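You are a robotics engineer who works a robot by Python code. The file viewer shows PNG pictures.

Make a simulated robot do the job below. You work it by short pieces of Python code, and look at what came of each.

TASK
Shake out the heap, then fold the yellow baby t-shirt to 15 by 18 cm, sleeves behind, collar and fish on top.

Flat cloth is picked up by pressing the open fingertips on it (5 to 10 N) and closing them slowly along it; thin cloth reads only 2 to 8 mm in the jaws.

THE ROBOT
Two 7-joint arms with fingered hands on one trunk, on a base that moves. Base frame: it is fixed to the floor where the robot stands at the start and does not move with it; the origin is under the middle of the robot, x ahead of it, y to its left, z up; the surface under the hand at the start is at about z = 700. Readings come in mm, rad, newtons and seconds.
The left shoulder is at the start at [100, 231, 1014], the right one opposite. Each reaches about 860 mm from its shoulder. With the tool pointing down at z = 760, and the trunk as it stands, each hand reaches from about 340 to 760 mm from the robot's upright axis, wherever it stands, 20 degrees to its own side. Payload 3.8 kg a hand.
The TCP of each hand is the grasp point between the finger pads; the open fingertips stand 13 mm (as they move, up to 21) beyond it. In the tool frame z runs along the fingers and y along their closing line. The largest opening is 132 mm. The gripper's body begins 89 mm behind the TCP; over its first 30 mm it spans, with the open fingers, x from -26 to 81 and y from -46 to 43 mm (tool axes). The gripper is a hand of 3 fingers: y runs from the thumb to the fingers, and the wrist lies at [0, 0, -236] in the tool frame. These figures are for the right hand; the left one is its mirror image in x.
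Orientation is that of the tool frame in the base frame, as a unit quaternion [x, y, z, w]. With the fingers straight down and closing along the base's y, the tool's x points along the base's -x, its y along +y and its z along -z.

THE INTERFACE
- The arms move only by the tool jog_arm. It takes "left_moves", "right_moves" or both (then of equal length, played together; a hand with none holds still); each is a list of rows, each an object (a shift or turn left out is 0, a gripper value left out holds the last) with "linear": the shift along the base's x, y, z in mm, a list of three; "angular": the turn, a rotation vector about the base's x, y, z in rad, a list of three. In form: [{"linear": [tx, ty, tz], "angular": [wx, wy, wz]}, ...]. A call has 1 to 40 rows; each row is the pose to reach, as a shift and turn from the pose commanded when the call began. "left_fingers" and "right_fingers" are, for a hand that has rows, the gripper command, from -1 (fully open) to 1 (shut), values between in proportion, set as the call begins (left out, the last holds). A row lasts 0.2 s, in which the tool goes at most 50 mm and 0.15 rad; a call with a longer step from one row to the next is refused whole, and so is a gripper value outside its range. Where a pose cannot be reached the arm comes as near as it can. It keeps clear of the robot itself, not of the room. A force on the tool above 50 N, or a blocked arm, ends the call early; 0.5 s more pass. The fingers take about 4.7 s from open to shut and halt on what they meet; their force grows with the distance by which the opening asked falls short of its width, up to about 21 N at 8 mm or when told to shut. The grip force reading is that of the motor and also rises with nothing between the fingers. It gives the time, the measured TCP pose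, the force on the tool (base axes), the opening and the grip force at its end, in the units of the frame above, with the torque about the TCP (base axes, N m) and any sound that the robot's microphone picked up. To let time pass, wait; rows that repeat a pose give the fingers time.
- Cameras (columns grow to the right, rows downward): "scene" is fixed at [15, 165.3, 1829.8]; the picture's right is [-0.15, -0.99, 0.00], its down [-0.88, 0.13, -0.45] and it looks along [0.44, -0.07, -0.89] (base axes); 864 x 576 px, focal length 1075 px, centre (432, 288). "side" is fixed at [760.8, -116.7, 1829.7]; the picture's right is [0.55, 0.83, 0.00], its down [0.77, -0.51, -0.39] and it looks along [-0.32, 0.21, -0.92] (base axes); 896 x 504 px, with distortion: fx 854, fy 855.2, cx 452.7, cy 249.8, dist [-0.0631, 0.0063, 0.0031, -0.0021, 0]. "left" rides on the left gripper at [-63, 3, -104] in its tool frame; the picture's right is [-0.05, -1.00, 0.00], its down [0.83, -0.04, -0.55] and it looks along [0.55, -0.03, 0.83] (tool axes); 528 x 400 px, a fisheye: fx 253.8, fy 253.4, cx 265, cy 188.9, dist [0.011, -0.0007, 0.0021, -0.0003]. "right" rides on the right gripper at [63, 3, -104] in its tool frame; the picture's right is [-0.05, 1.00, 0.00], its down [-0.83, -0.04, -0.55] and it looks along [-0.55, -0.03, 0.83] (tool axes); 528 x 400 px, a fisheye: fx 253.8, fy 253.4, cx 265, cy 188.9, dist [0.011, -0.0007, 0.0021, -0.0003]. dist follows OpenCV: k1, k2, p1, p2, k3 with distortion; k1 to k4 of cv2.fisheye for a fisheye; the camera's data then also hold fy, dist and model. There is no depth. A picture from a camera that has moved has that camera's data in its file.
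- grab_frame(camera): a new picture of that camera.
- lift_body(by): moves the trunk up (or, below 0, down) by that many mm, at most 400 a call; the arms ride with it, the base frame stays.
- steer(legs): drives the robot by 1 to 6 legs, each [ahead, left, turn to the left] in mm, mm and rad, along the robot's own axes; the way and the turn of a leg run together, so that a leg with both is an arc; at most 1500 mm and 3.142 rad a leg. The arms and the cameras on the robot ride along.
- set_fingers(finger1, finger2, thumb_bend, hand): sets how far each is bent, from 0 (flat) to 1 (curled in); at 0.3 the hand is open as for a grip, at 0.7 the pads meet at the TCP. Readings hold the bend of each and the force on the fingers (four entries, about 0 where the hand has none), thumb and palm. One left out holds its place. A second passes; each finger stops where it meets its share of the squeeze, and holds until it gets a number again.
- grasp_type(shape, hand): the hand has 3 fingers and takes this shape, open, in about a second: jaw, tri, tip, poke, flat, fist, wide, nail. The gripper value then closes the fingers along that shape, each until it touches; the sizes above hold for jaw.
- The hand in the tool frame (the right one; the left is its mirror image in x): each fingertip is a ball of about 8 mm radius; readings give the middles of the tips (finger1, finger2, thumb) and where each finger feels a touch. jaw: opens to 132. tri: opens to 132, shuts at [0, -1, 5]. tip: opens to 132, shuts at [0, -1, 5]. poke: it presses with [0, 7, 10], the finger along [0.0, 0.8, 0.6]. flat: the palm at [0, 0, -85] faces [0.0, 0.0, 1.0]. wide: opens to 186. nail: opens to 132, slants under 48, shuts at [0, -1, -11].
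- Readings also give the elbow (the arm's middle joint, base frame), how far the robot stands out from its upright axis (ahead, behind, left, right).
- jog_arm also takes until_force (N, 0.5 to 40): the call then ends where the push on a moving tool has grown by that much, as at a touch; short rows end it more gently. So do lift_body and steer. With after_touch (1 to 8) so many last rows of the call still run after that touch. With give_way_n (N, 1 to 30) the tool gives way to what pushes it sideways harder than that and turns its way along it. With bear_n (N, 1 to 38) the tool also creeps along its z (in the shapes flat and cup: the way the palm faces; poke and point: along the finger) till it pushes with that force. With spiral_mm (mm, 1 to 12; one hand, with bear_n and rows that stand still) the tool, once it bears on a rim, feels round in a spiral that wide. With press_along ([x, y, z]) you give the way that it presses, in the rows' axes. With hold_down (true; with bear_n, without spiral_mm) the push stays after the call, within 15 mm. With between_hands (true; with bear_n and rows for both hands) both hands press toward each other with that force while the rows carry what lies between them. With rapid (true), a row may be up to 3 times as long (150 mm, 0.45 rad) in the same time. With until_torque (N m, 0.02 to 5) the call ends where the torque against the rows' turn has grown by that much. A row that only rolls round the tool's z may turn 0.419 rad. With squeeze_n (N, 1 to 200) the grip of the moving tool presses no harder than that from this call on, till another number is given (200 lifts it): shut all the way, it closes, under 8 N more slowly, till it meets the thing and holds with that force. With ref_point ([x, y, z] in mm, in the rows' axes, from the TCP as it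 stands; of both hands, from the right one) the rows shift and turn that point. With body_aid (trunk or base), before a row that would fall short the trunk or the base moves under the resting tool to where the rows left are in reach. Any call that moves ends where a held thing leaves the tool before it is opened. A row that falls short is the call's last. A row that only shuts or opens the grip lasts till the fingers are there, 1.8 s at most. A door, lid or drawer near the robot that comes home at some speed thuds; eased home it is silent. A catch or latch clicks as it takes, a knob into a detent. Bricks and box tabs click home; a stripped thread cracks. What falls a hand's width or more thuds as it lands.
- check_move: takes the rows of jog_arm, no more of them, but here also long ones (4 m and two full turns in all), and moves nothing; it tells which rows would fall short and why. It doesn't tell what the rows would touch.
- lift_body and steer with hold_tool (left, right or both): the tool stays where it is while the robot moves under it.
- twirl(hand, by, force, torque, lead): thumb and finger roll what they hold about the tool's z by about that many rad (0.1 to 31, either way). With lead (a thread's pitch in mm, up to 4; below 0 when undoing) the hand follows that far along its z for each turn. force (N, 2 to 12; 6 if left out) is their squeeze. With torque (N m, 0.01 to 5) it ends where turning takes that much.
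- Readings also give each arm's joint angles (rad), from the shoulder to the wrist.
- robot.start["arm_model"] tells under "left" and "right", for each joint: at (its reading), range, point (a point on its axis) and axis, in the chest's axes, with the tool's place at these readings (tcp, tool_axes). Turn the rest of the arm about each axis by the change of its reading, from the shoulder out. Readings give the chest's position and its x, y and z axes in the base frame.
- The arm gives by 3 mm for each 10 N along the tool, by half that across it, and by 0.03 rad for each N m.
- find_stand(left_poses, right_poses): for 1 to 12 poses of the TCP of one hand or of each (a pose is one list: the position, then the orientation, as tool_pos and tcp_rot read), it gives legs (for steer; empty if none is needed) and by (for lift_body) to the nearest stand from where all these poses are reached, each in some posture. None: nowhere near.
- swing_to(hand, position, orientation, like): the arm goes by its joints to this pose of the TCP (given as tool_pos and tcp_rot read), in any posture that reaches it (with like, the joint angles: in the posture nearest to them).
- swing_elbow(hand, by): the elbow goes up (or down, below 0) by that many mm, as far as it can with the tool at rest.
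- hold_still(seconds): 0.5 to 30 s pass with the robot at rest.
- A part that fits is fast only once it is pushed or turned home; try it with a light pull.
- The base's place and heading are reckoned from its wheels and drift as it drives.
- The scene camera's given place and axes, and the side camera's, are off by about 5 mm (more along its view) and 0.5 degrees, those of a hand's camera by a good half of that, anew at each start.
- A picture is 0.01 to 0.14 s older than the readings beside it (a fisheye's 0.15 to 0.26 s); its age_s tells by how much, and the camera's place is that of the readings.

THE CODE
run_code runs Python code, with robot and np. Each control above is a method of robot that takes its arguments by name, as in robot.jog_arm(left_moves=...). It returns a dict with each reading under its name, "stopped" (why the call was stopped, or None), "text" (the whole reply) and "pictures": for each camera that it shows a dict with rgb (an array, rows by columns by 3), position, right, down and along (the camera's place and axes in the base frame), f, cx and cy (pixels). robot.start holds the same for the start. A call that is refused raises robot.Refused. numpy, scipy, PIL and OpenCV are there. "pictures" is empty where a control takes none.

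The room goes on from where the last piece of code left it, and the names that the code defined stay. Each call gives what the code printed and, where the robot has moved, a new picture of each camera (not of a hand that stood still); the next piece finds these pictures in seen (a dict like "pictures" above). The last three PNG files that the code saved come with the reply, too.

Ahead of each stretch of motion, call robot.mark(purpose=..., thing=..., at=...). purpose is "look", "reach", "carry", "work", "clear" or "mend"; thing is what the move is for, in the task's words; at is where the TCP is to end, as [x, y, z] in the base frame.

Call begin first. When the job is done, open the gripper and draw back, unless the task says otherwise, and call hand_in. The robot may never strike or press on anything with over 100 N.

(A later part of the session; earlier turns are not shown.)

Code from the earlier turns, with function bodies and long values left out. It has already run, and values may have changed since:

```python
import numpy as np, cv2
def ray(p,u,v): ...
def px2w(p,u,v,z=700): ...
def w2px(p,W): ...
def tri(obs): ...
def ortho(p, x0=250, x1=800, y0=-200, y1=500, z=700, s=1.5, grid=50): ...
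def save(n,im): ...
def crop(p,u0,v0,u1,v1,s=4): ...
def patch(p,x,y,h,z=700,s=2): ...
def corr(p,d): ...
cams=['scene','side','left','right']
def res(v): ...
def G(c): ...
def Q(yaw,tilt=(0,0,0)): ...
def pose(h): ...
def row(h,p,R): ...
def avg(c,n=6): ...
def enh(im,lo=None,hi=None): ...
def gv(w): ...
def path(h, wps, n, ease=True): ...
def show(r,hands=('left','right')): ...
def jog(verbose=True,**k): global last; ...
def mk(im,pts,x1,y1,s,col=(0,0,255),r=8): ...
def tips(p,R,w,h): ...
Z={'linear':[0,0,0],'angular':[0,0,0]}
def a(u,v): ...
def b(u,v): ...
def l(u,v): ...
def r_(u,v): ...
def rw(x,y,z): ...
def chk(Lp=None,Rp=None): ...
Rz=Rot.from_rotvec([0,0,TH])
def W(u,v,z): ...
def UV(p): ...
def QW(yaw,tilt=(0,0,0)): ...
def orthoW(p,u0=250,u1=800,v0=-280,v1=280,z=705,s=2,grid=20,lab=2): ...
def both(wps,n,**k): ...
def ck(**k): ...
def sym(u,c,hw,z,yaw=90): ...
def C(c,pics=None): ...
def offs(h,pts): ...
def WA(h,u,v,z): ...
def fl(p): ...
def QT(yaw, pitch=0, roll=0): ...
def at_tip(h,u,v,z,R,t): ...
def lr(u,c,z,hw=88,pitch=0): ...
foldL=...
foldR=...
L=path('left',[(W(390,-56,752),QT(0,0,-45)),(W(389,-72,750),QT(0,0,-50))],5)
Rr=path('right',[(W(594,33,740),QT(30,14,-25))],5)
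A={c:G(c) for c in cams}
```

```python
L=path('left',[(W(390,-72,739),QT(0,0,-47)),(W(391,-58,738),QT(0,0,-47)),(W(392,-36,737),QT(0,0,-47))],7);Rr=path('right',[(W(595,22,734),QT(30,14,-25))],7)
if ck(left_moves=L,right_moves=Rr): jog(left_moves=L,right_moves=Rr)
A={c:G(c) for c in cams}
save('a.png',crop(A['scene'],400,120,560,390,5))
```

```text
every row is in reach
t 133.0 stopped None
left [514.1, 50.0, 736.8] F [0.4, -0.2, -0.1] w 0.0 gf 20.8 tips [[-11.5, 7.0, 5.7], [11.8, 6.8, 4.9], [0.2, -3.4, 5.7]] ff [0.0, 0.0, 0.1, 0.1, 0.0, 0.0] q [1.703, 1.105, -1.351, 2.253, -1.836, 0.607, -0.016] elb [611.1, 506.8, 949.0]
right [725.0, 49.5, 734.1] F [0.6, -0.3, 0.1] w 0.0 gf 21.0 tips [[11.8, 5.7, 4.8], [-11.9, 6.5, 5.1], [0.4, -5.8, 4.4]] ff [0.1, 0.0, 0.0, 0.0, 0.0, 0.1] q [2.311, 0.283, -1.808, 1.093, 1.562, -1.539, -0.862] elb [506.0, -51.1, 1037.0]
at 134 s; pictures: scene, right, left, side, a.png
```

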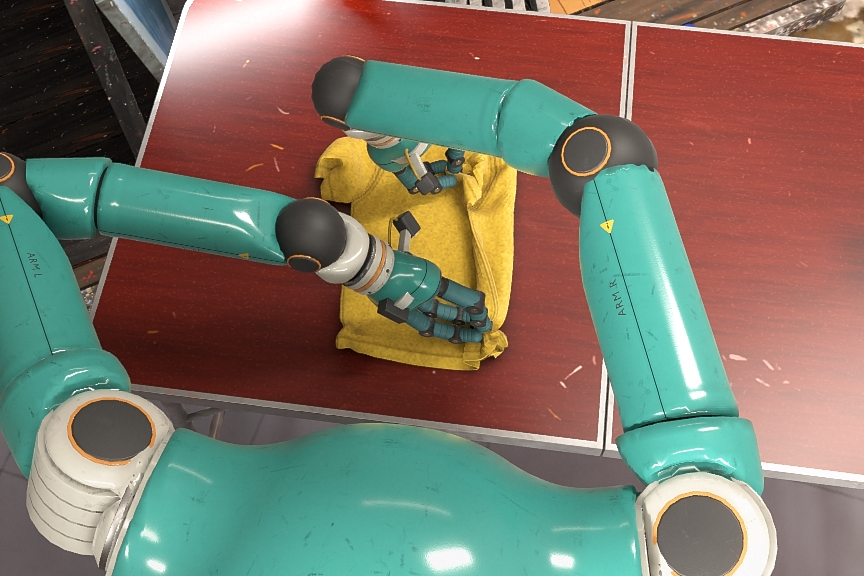

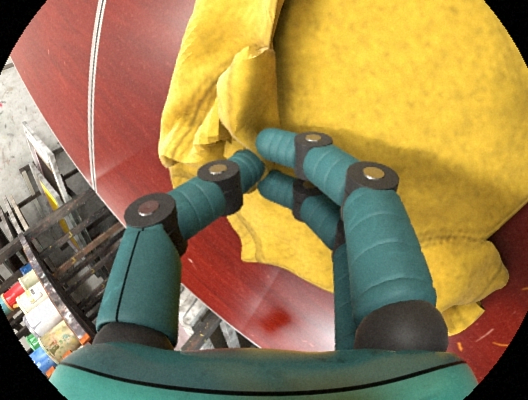

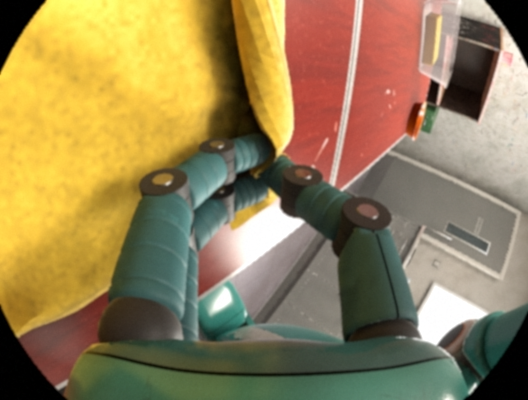

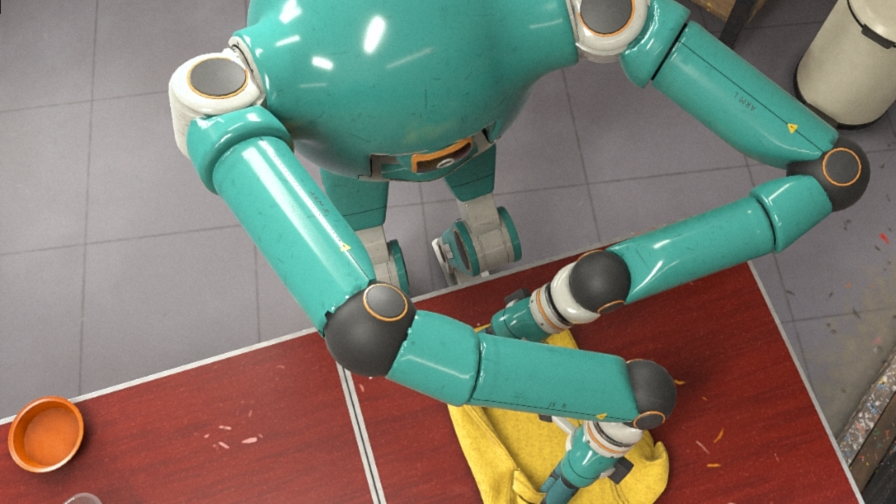

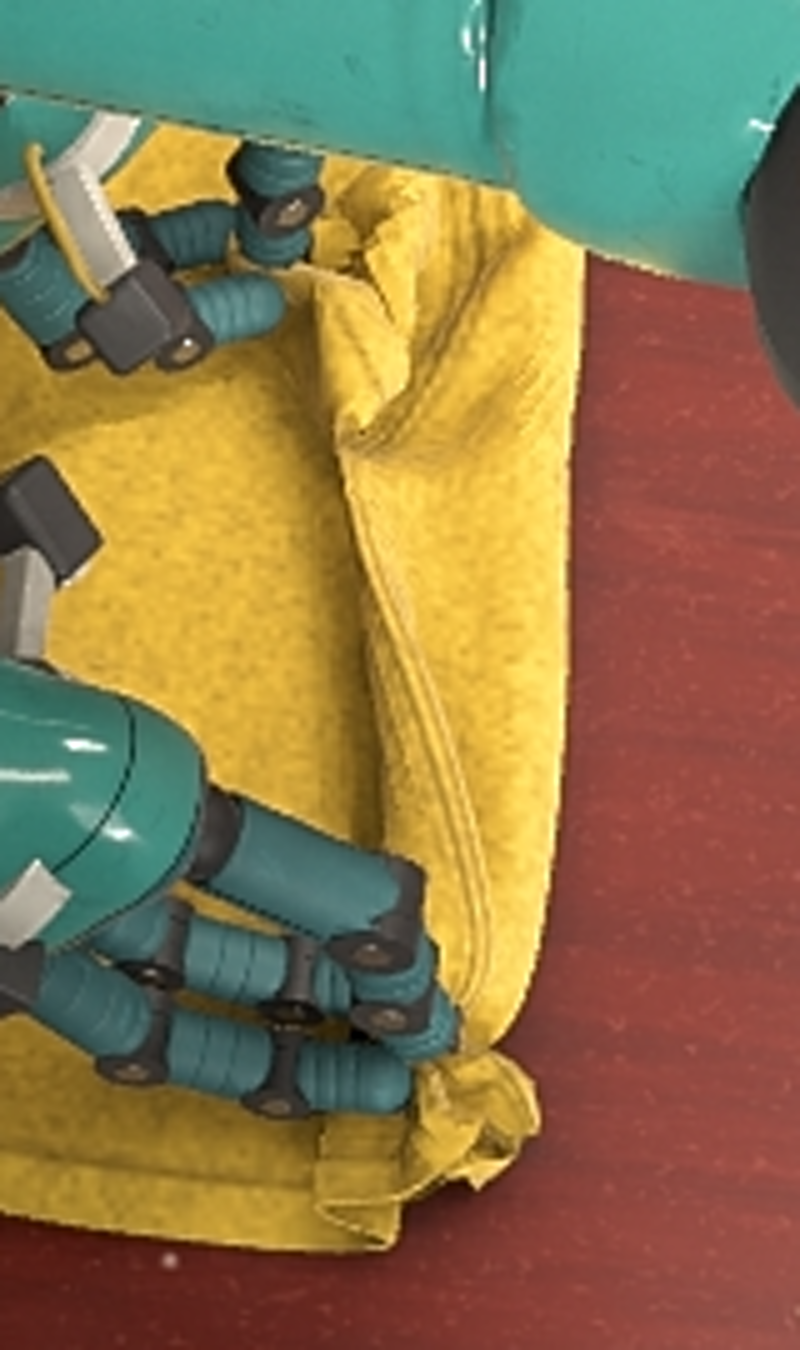

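```python
robot.mark(purpose='clear',thing='right side of the yellow t-shirt',at=fl(W(590,60,790)))
def rows(h,wps): return [row(h,*w) for w in wps]
L=rows('left',[(W(392,v,z),QT(0,0,r)) for v,z,r in((-36,738,-47),(-35,740,-47),(-32,742,-46),(-24,743,-44),(-12,747,-40),(5,758,-33),(25,775,-25),(45,792,-17),(62,805,-10))])
Rr=rows('right',[(W(u,v,z),QT(y,p,r)) for u,v,z,y,p,r in((595,22,735,30,14,-25),(595,23,736,30,14,-25),(595,26,738,30,14,-25),(596,33,741,30,14,-23),(596,42,748,30,14,-20),(592,48,765,28,13,-15),(580,46,788,25,11,-10),(560,38,808,21,8,-5),(538,28,820,17,5,-2))])
if ck(left_moves=L,right_moves=Rr): jog(left_moves=L,right_moves=Rr,left_fingers=gv(24),right_fingers=gv(24))
A={c:G(c) for c in cams}
save('a.png',np.hstack([orthoW(A['scene'],330,730,-210,230,s=2.1,grid=20),orthoW(A['side'],330,730,-210,230,s=2.1,grid=20)]))
```

```text
every row is in reach
t 136.5 stopped None
left [541.4, 144.8, 804.3] F [0.3, 0.2, -0.3] w 24.1 gf 0.1 tips [[-12.7, 20.1, 5.5], [12.0, 20.0, 5.2], [-0.6, -21.5, 4.1]] ff [0.0, 0.0, 0.0, 0.0, 0.1, 0.0] q [2.155, 1.121, -1.372, 2.264, -1.429, 1.299, 0.054] elb [620.0, 475.1, 1062.0]
right [671.5, 72.1, 819.8] F [0.0, -0.3, 0.4] w 24.2 gf 0.2 tips [[12.3, 19.5, 6.4], [-11.9, 19.9, 5.1], [-0.1, -21.7, 3.6]] ff [0.0, 0.0, 0.1, 0.0, 0.1, 0.0] q [2.374, 0.648, -1.576, 1.504, 1.765, -1.435, -0.522] elb [480.9, -155.0, 1092.1]
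at 136 s; pictures: scene, right, left, side, a.png
```

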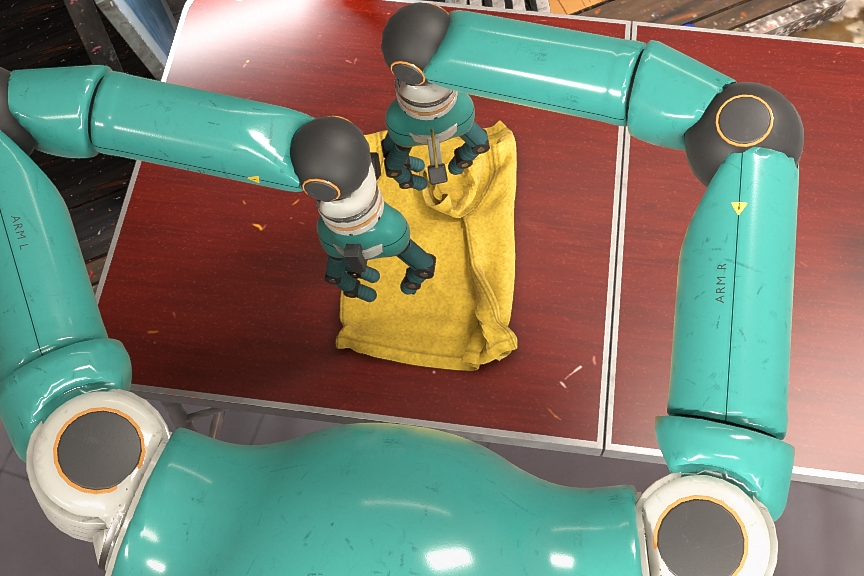

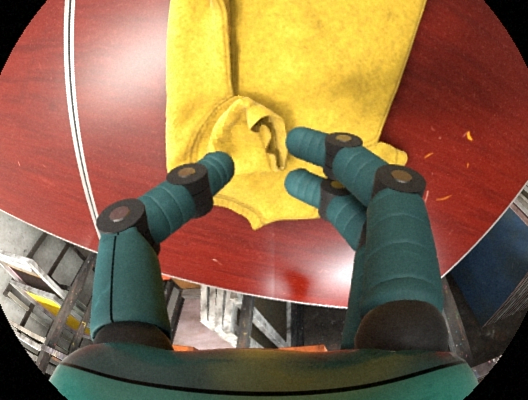

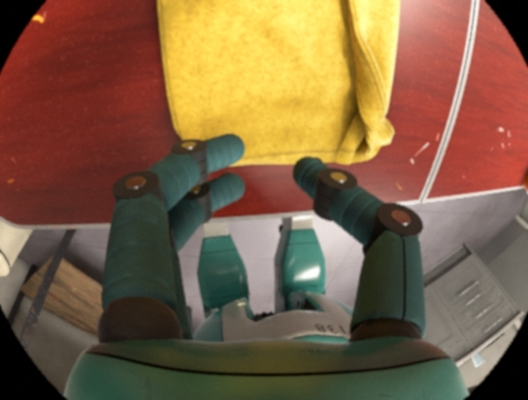

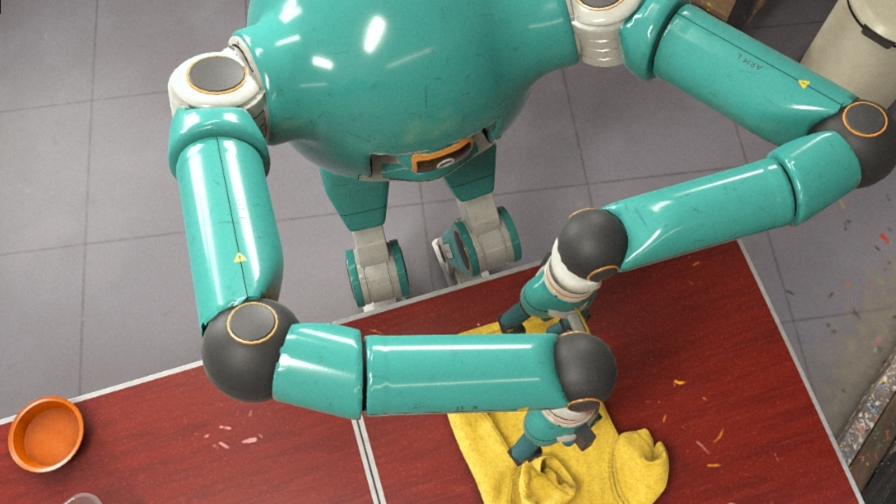

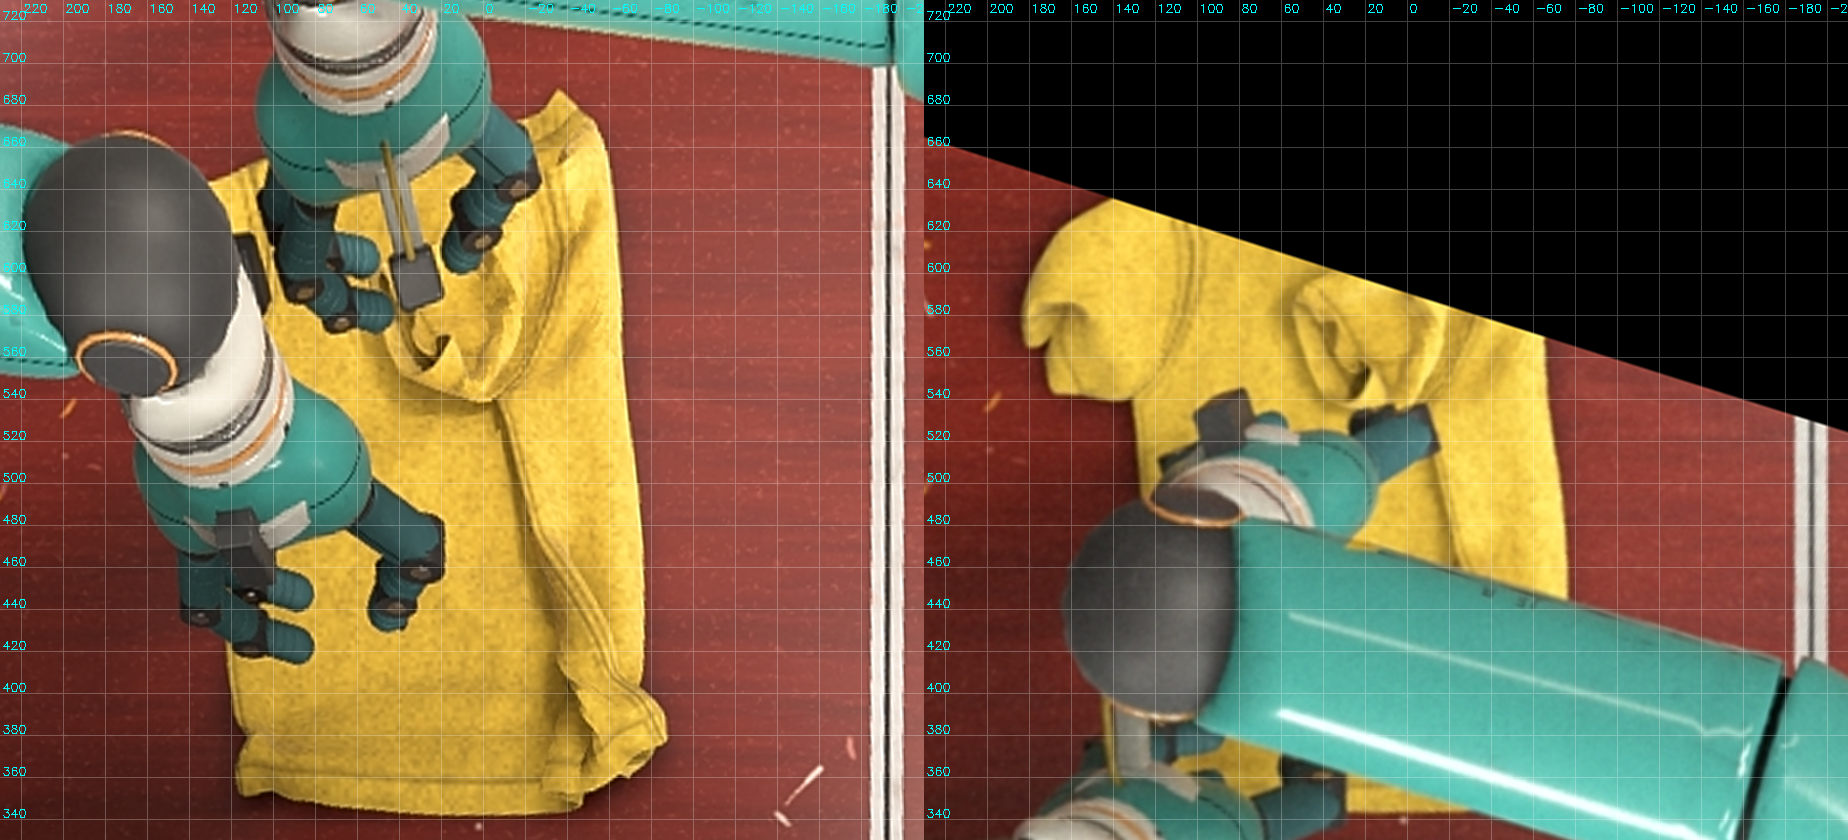

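```python
robot.mark(purpose='reach',thing='left sleeve and left hem corner of the yellow t-shirt',at=fl(W(605,170,719)))
L=path('left',[(W(420,170,810),QT(5,0,-3)),(W(530,205,800),QW(15)),(W(598,180,775),QW(22))],14)
Rr=path('right',[(W(490,-15,820),QT(10,2,0)),(W(395,10,805),QW(3)),(W(378,100,768),QW(0))],14)
if ck(left_moves=L,right_moves=Rr): 
    jog(left_moves=L,right_moves=Rr)
    A={c:avg(c,2) for c in cams}
    save('a.png',np.hstack([orthoW(A['left'],525,665,90,230,s=6,z=712),orthoW(A['right'],325,465,30,170,s=6,z=708)]))
    save('b.png',np.hstack([crop(A['left'],130,30,400,320,3),crop(A['right'],130,20,400,310,3)]))
    save('c.png',np.hstack([orthoW(A['scene'],330,730,-110,230,s=2.4,grid=20),orthoW(A['side'],330,730,-110,230,s=2.4,grid=20)]))
```

```text
every row is in reach
t 139.7 stopped None
left [771.2, 200.1, 774.7] F [0.2, 0.2, -0.1] w 24.1 gf 0.1 tips [[-12.7, 20.1, 5.5], [12.0, 20.0, 5.2], [-0.6, -21.5, 4.1]] ff [0.1, 0.1, 0.0, 0.0, 0.1, 0.0] q [2.101, 1.059, -1.468, 1.485, -1.429, 1.463, -0.307] elb [626.9, 459.9, 1039.1]
right [538.0, 183.8, 767.7] F [0.3, -0.4, 0.3] w 24.2 gf 0.1 tips [[12.3, 19.5, 6.4], [-11.9, 19.9, 5.1], [-0.1, -21.7, 3.6]] ff [0.0, 0.0, 0.1, 0.0, 0.0, 0.1] q [2.386, 0.478, -1.593, 1.819, 1.773, -1.279, 0.23] elb [495.9, -103.0, 1082.8]
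at 140 s; pictures: scene, right, left, side, a.png, b.png, c.png
```

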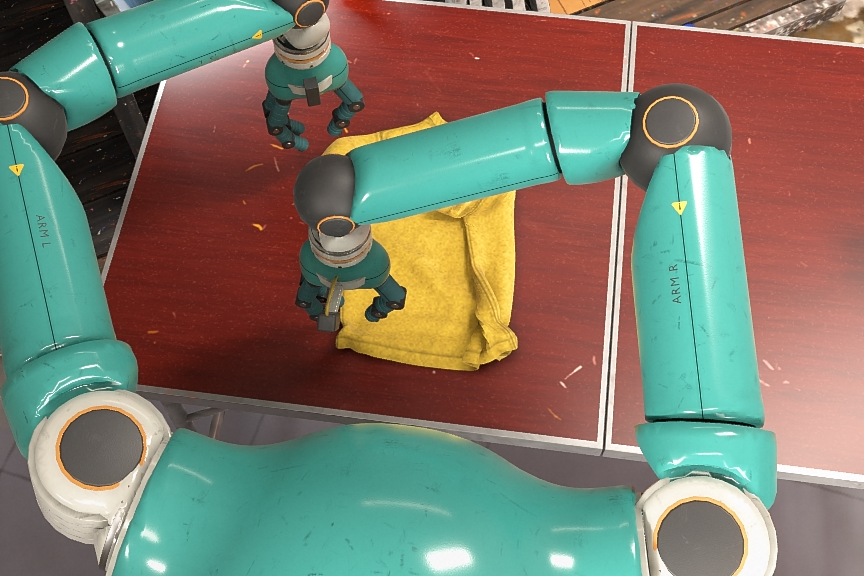

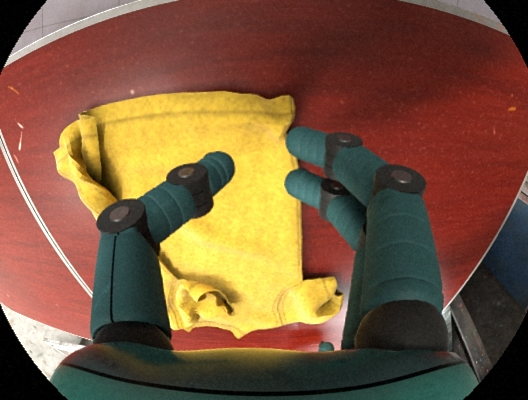

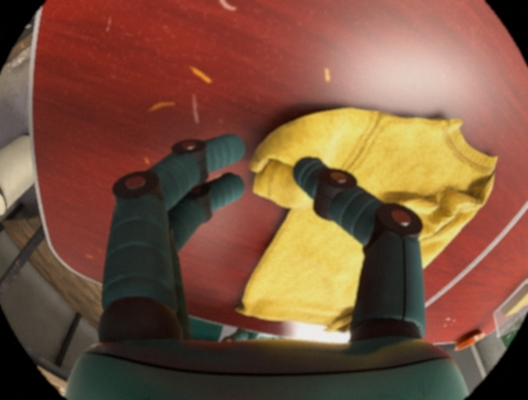

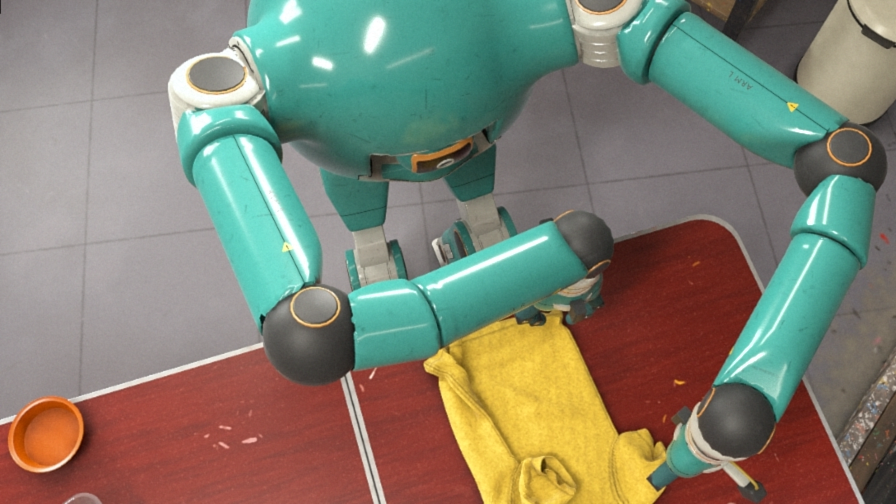

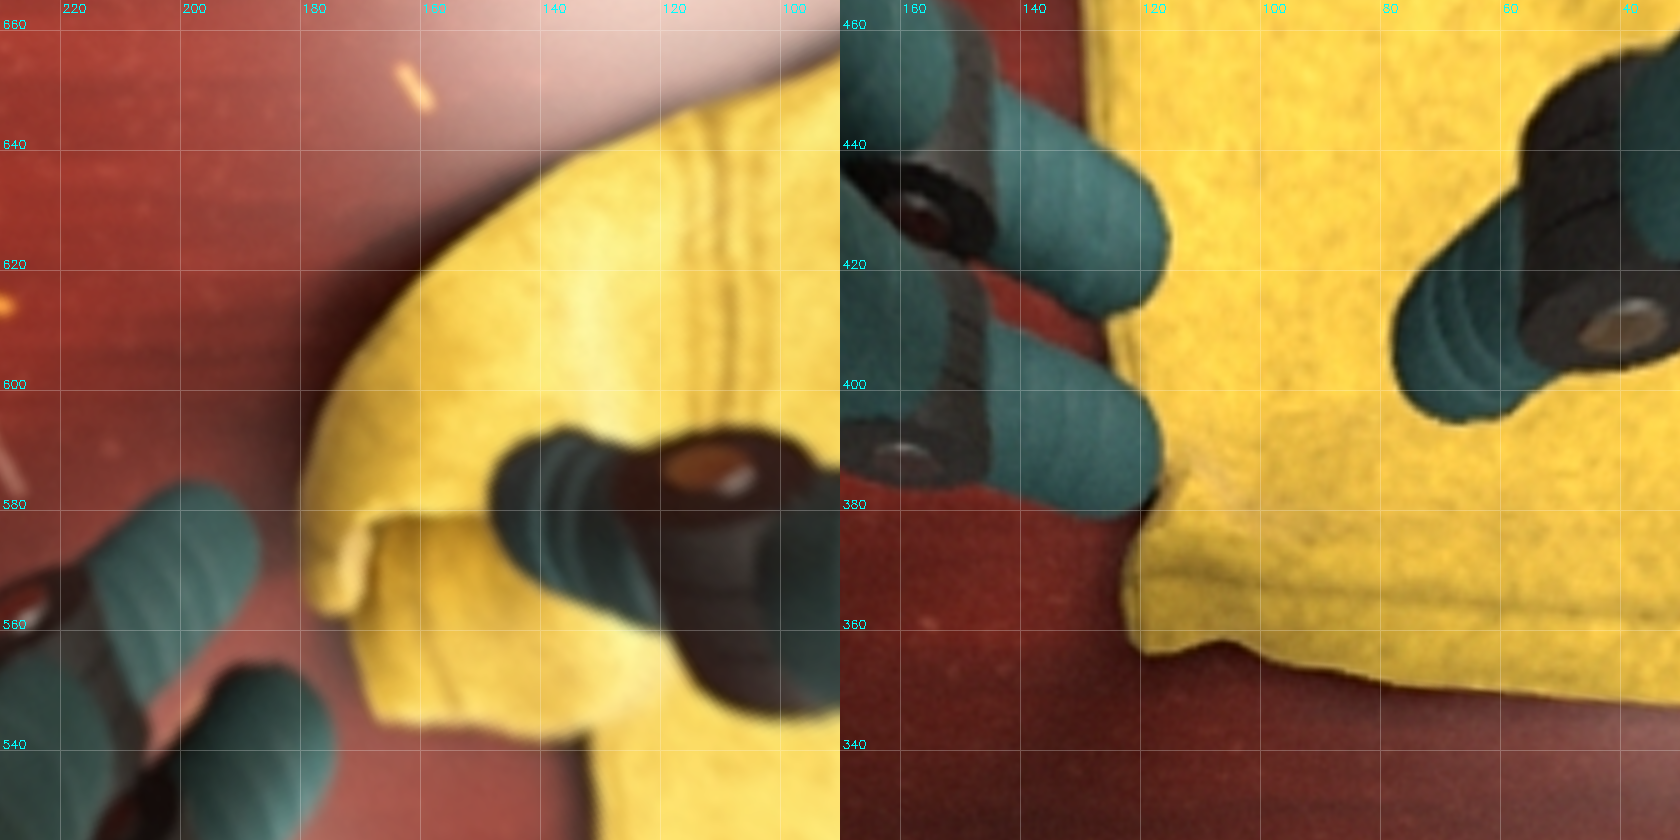

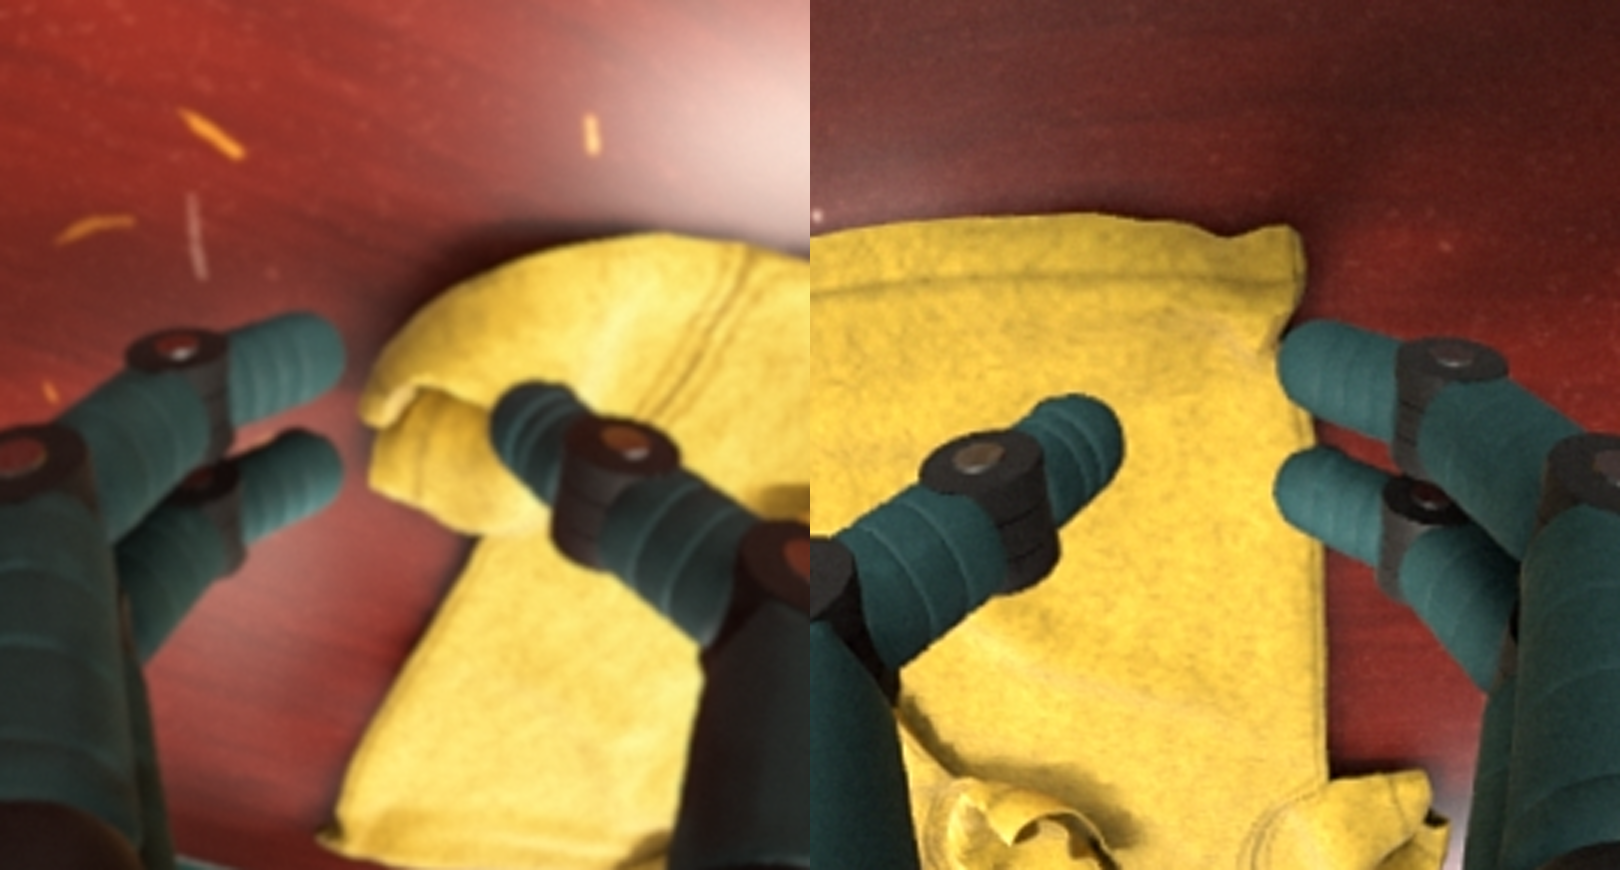

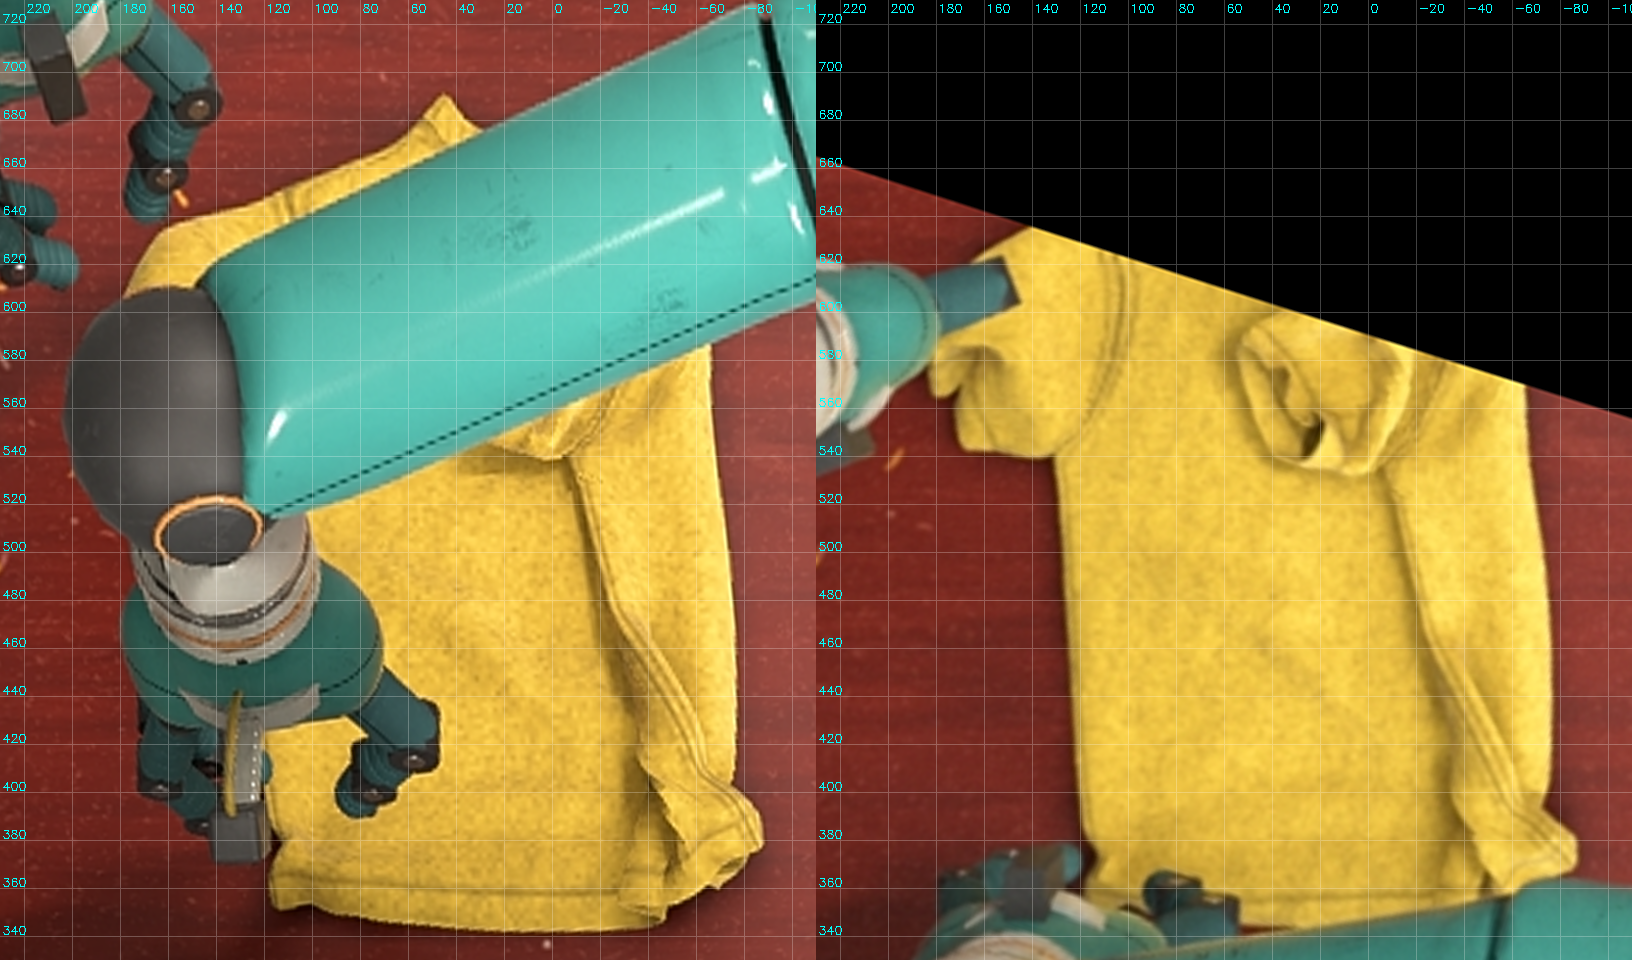

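```python
gl=(W(596,163,726),QW(3));gr=(W(379,111,724),QW(0))
foldR=[(W(379,88,735),QT(0,0,8)),(W(380,74,747),QT(0,0,22)),(W(381,58,746),QT(0,0,36)),(W(382,45,738),QT(0,0,45))]
foldL=[(W(597,132,748),QT(3,2,3)),(W(599,92,778),QT(0,6,11)),(W(601,55,770),QT(-3,10,19)),(W(602,32,748),QT(-5,12,25))]
if ck(left_moves=[row('left',*p) for p in [gl]+foldL],right_moves=[row('right',*p) for p in [gr]+foldR]):
    jog(left_moves=path('left',[gl],5),right_moves=path('right',[gr],5),verbose=False)
    jog(left_moves=[Z]*5,right_moves=[Z]*5,bear_n=7)
    B={c:G(c) for c in('left','right')}
    sh=[{'linear':fl(Rz.apply([0,-d,0])),'angular':[0,0,0]} for d in(3,6,9,11,11)]
    jog(left_moves=sh,right_moves=sh,bear_n=7,left_fingers=1,right_fingers=1)
    A={c:G(c) for c in cams}
    save('a.png',np.vstack([np.hstack([crop(X['left'],130,50,400,250,3),crop(X['right'],130,50,400,250,3)]) for X in(B,A)]))
    save('c.png',np.hstack([orthoW(A['scene'],330,730,-110,230,s=2.4,grid=20),orthoW(A['side'],330,730,-110,230,s=2.4,grid=20)]))
```

```text
every row is in reach
t 142.6 stopped None
left [764.7, 183.8, 720.0] F [-0.3, 0.1, 6.2] w 24.4 gf 0.0 tips [[-12.7, 20.1, 5.5], [12.0, 20.0, 5.2], [-0.1, -19.9, 3.5]] ff [0.0, 0.1, 0.0, 0.0, 0.1, 0.0] q [2.014, 0.997, -1.478, 1.473, -1.499, 1.377, -0.597] elb [631.9, 447.1, 1009.8]
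right [541.7, 194.8, 719.5] F [0.1, -1.7, 7.8] w 23.2 gf 0.0 tips [[12.2, 20.0, 5.8], [-11.9, 19.9, 5.1], [-0.6, -21.0, 3.9]] ff [0.0, 0.1, 0.0, 0.1, 0.0, 0.0] q [2.313, 0.394, -1.646, 1.751, 1.689, -1.243, 0.241] elb [504.1, -84.0, 1050.1]
t 144.3 stopped None
left [762.0, 173.3, 721.1] F [-0.2, 0.4, 8.1] w 0.0 gf 20.8 tips [[-12.0, 4.4, 5.6], [12.2, 5.9, 6.7], [0.0, -8.0, 5.2]] ff [0.1, 1.2, 0.1, 0.0, 0.0, 0.1] q [2.019, 0.972, -1.477, 1.466, -1.503, 1.381, -0.585] elb [633.1, 439.0, 1009.0]
right [538.9, 184.6, 719.0] F [-0.7, -0.7, 6.3] w 0.0 gf 20.9 tips [[11.8, 4.2, 5.0], [-12.0, 3.9, 5.3], [-0.1, -7.4, 2.5]] ff [0.0, 0.1, 0.0, 0.0, 0.0, 0.0] q [2.307, 0.428, -1.649, 1.789, 1.679, -1.237, 0.248] elb [502.9, -95.0, 1051.0]
at 145 s; pictures: scene, right, left, side, a.png, c.png
```

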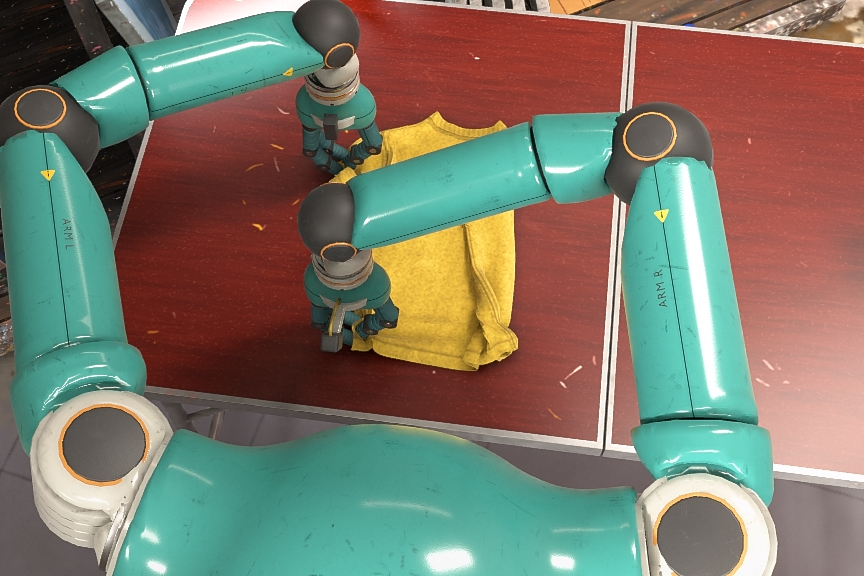

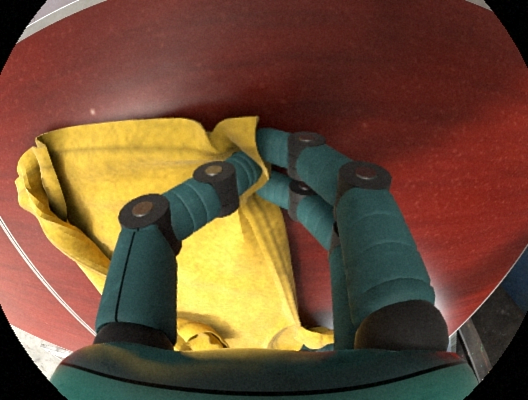

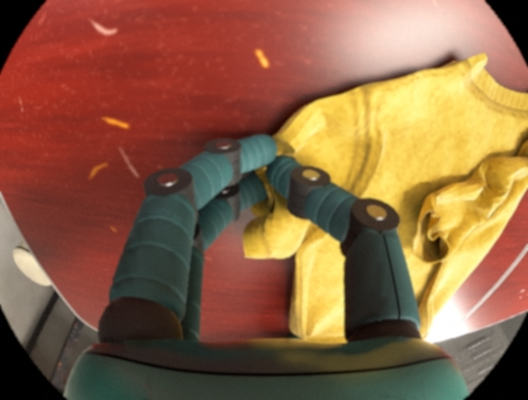

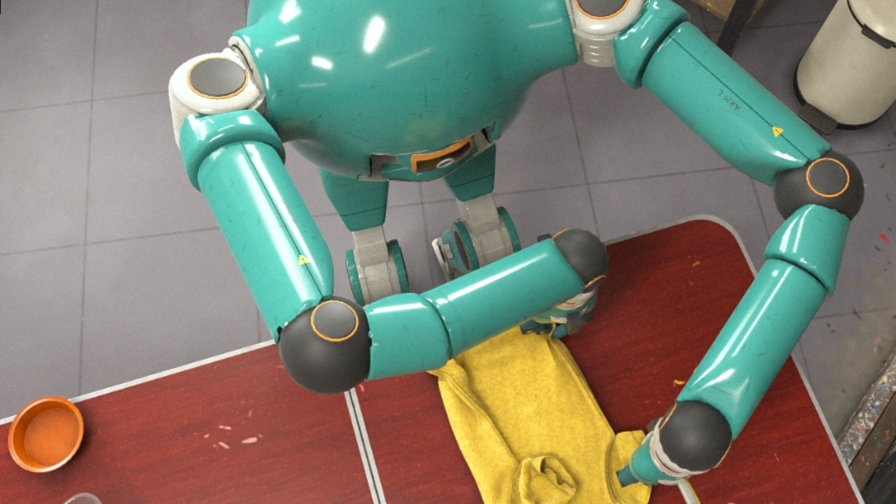

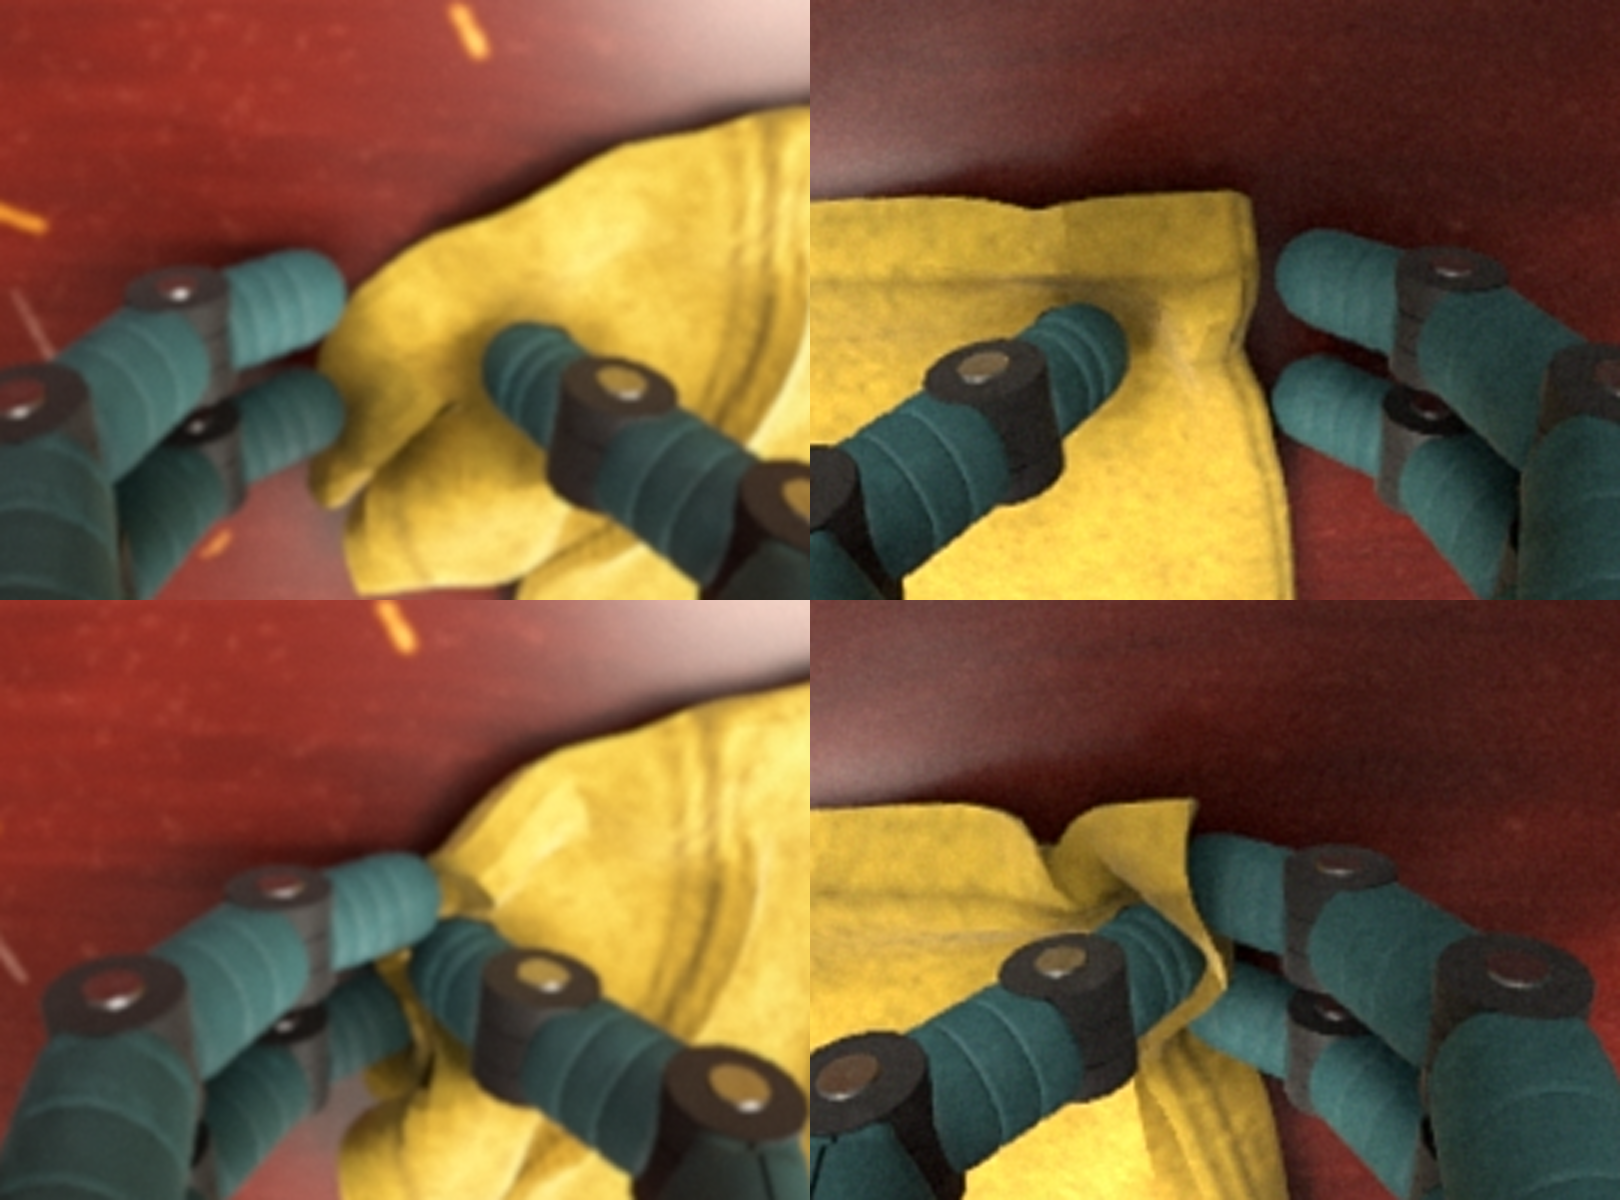

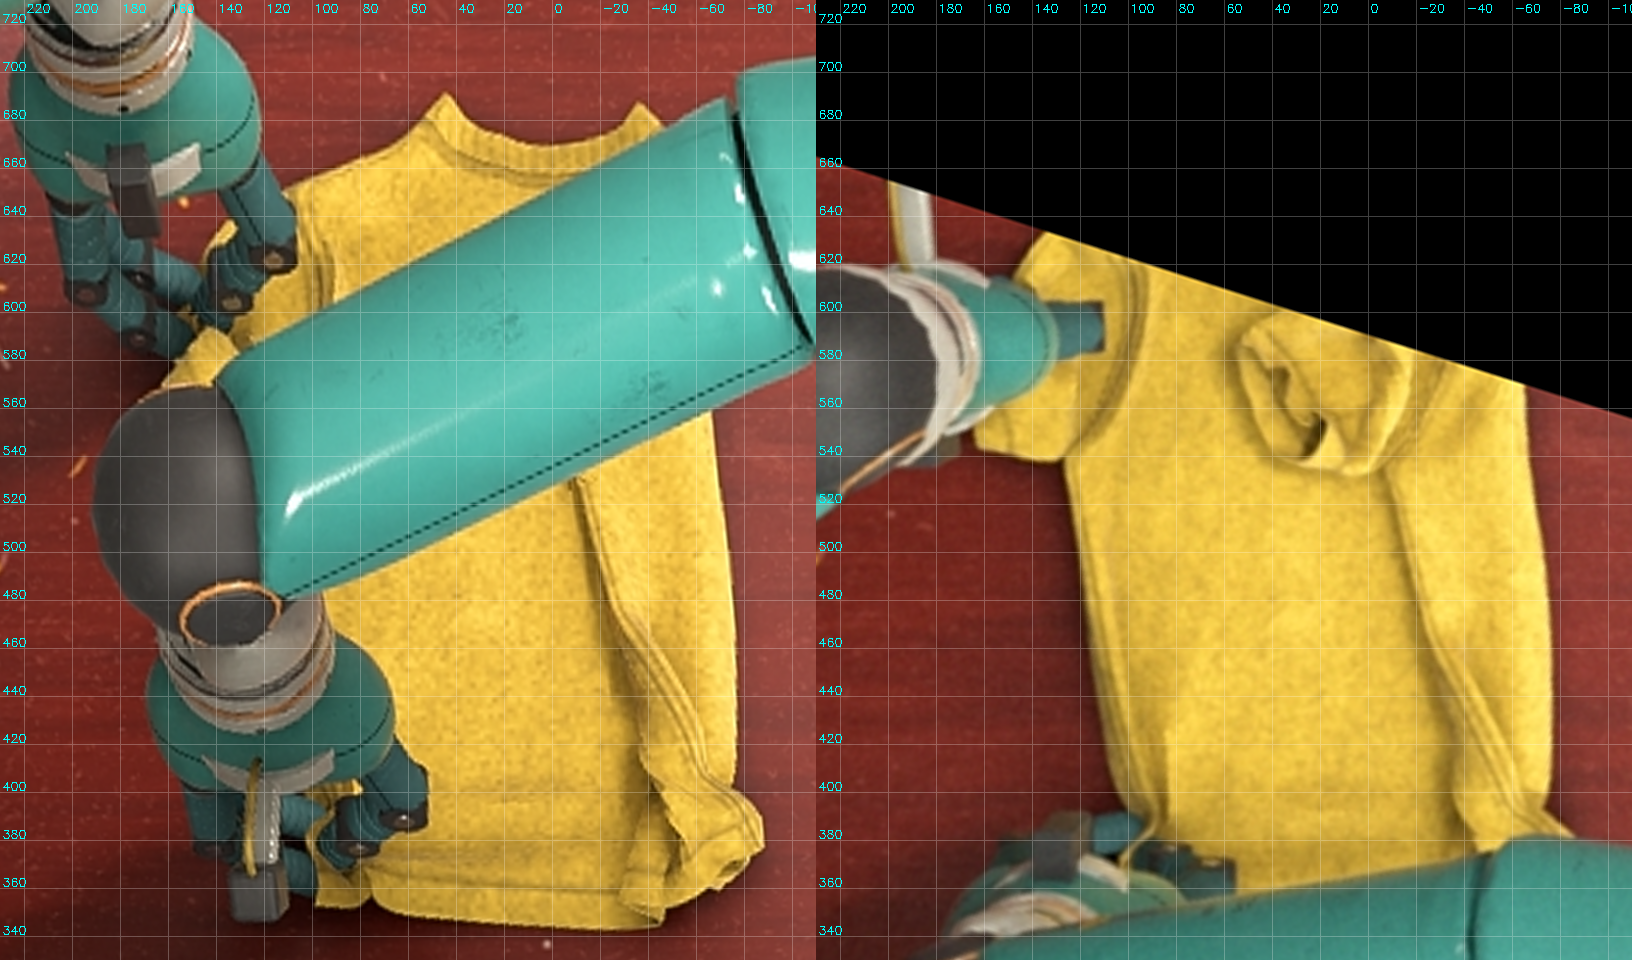

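```python
robot.mark(purpose='work',thing='fold the left side and sleeve of the yellow t-shirt onto its back',at=fl(W(602,36,748)))
foldR=[(W(379,97,731),QT(0,0,8)),(W(380,84,744),QT(0,0,22)),(W(381,64,746),QT(0,0,36)),(W(382,47,737),QT(0,0,45))]
foldL=[(W(597,135,746),QT(3,2,3)),(W(599,98,776),QT(0,6,11)),(W(601,60,770),QT(-3,10,19)),(W(602,37,748),QT(-5,12,25))]
L=path('left',foldL,16);Rr=path('right',foldR,16)
if ck(left_moves=L,right_moves=Rr): jog(left_moves=L,right_moves=Rr)
A={c:G(c) for c in cams}
save('a.png',np.hstack([orthoW(A['scene'],330,730,-110,230,s=2.4,grid=20),orthoW(A['side'],330,730,-110,230,s=2.4,grid=20)]))
save('b.png',np.hstack([crop(A['left'],100,0,430,300,2.6),crop(A['right'],100,0,430,300,2.6)]))
```

```text
every row is in reach
t 148.4 stopped None
left [736.1, 63.5, 743.2] F [0.1, 0.2, -0.1] w 0.0 gf 21.1 tips [[-12.1, 2.7, 4.5], [12.2, 5.9, 6.7], [0.2, -6.8, 3.6]] ff [0.0, 0.0, 0.0, 0.1, 0.0, 0.0] q [2.217, 0.466, -1.644, 1.25, -1.728, 1.646, -0.449] elb [612.0, 269.0, 1025.1]
right [527.6, 132.7, 734.6] F [0.4, -0.1, 0.2] w 0.0 gf 21.1 tips [[11.8, 4.2, 5.0], [-12.0, 3.9, 5.3], [0.0, -7.3, 2.3]] ff [0.1, 0.1, 0.1, 0.0, 0.1, 0.1] q [1.904, 1.089, -1.576, 2.278, 1.194, -0.506, 0.178] elb [397.9, -303.0, 988.2]
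at 149 s; pictures: scene, right, left, side, a.png, b.png
```

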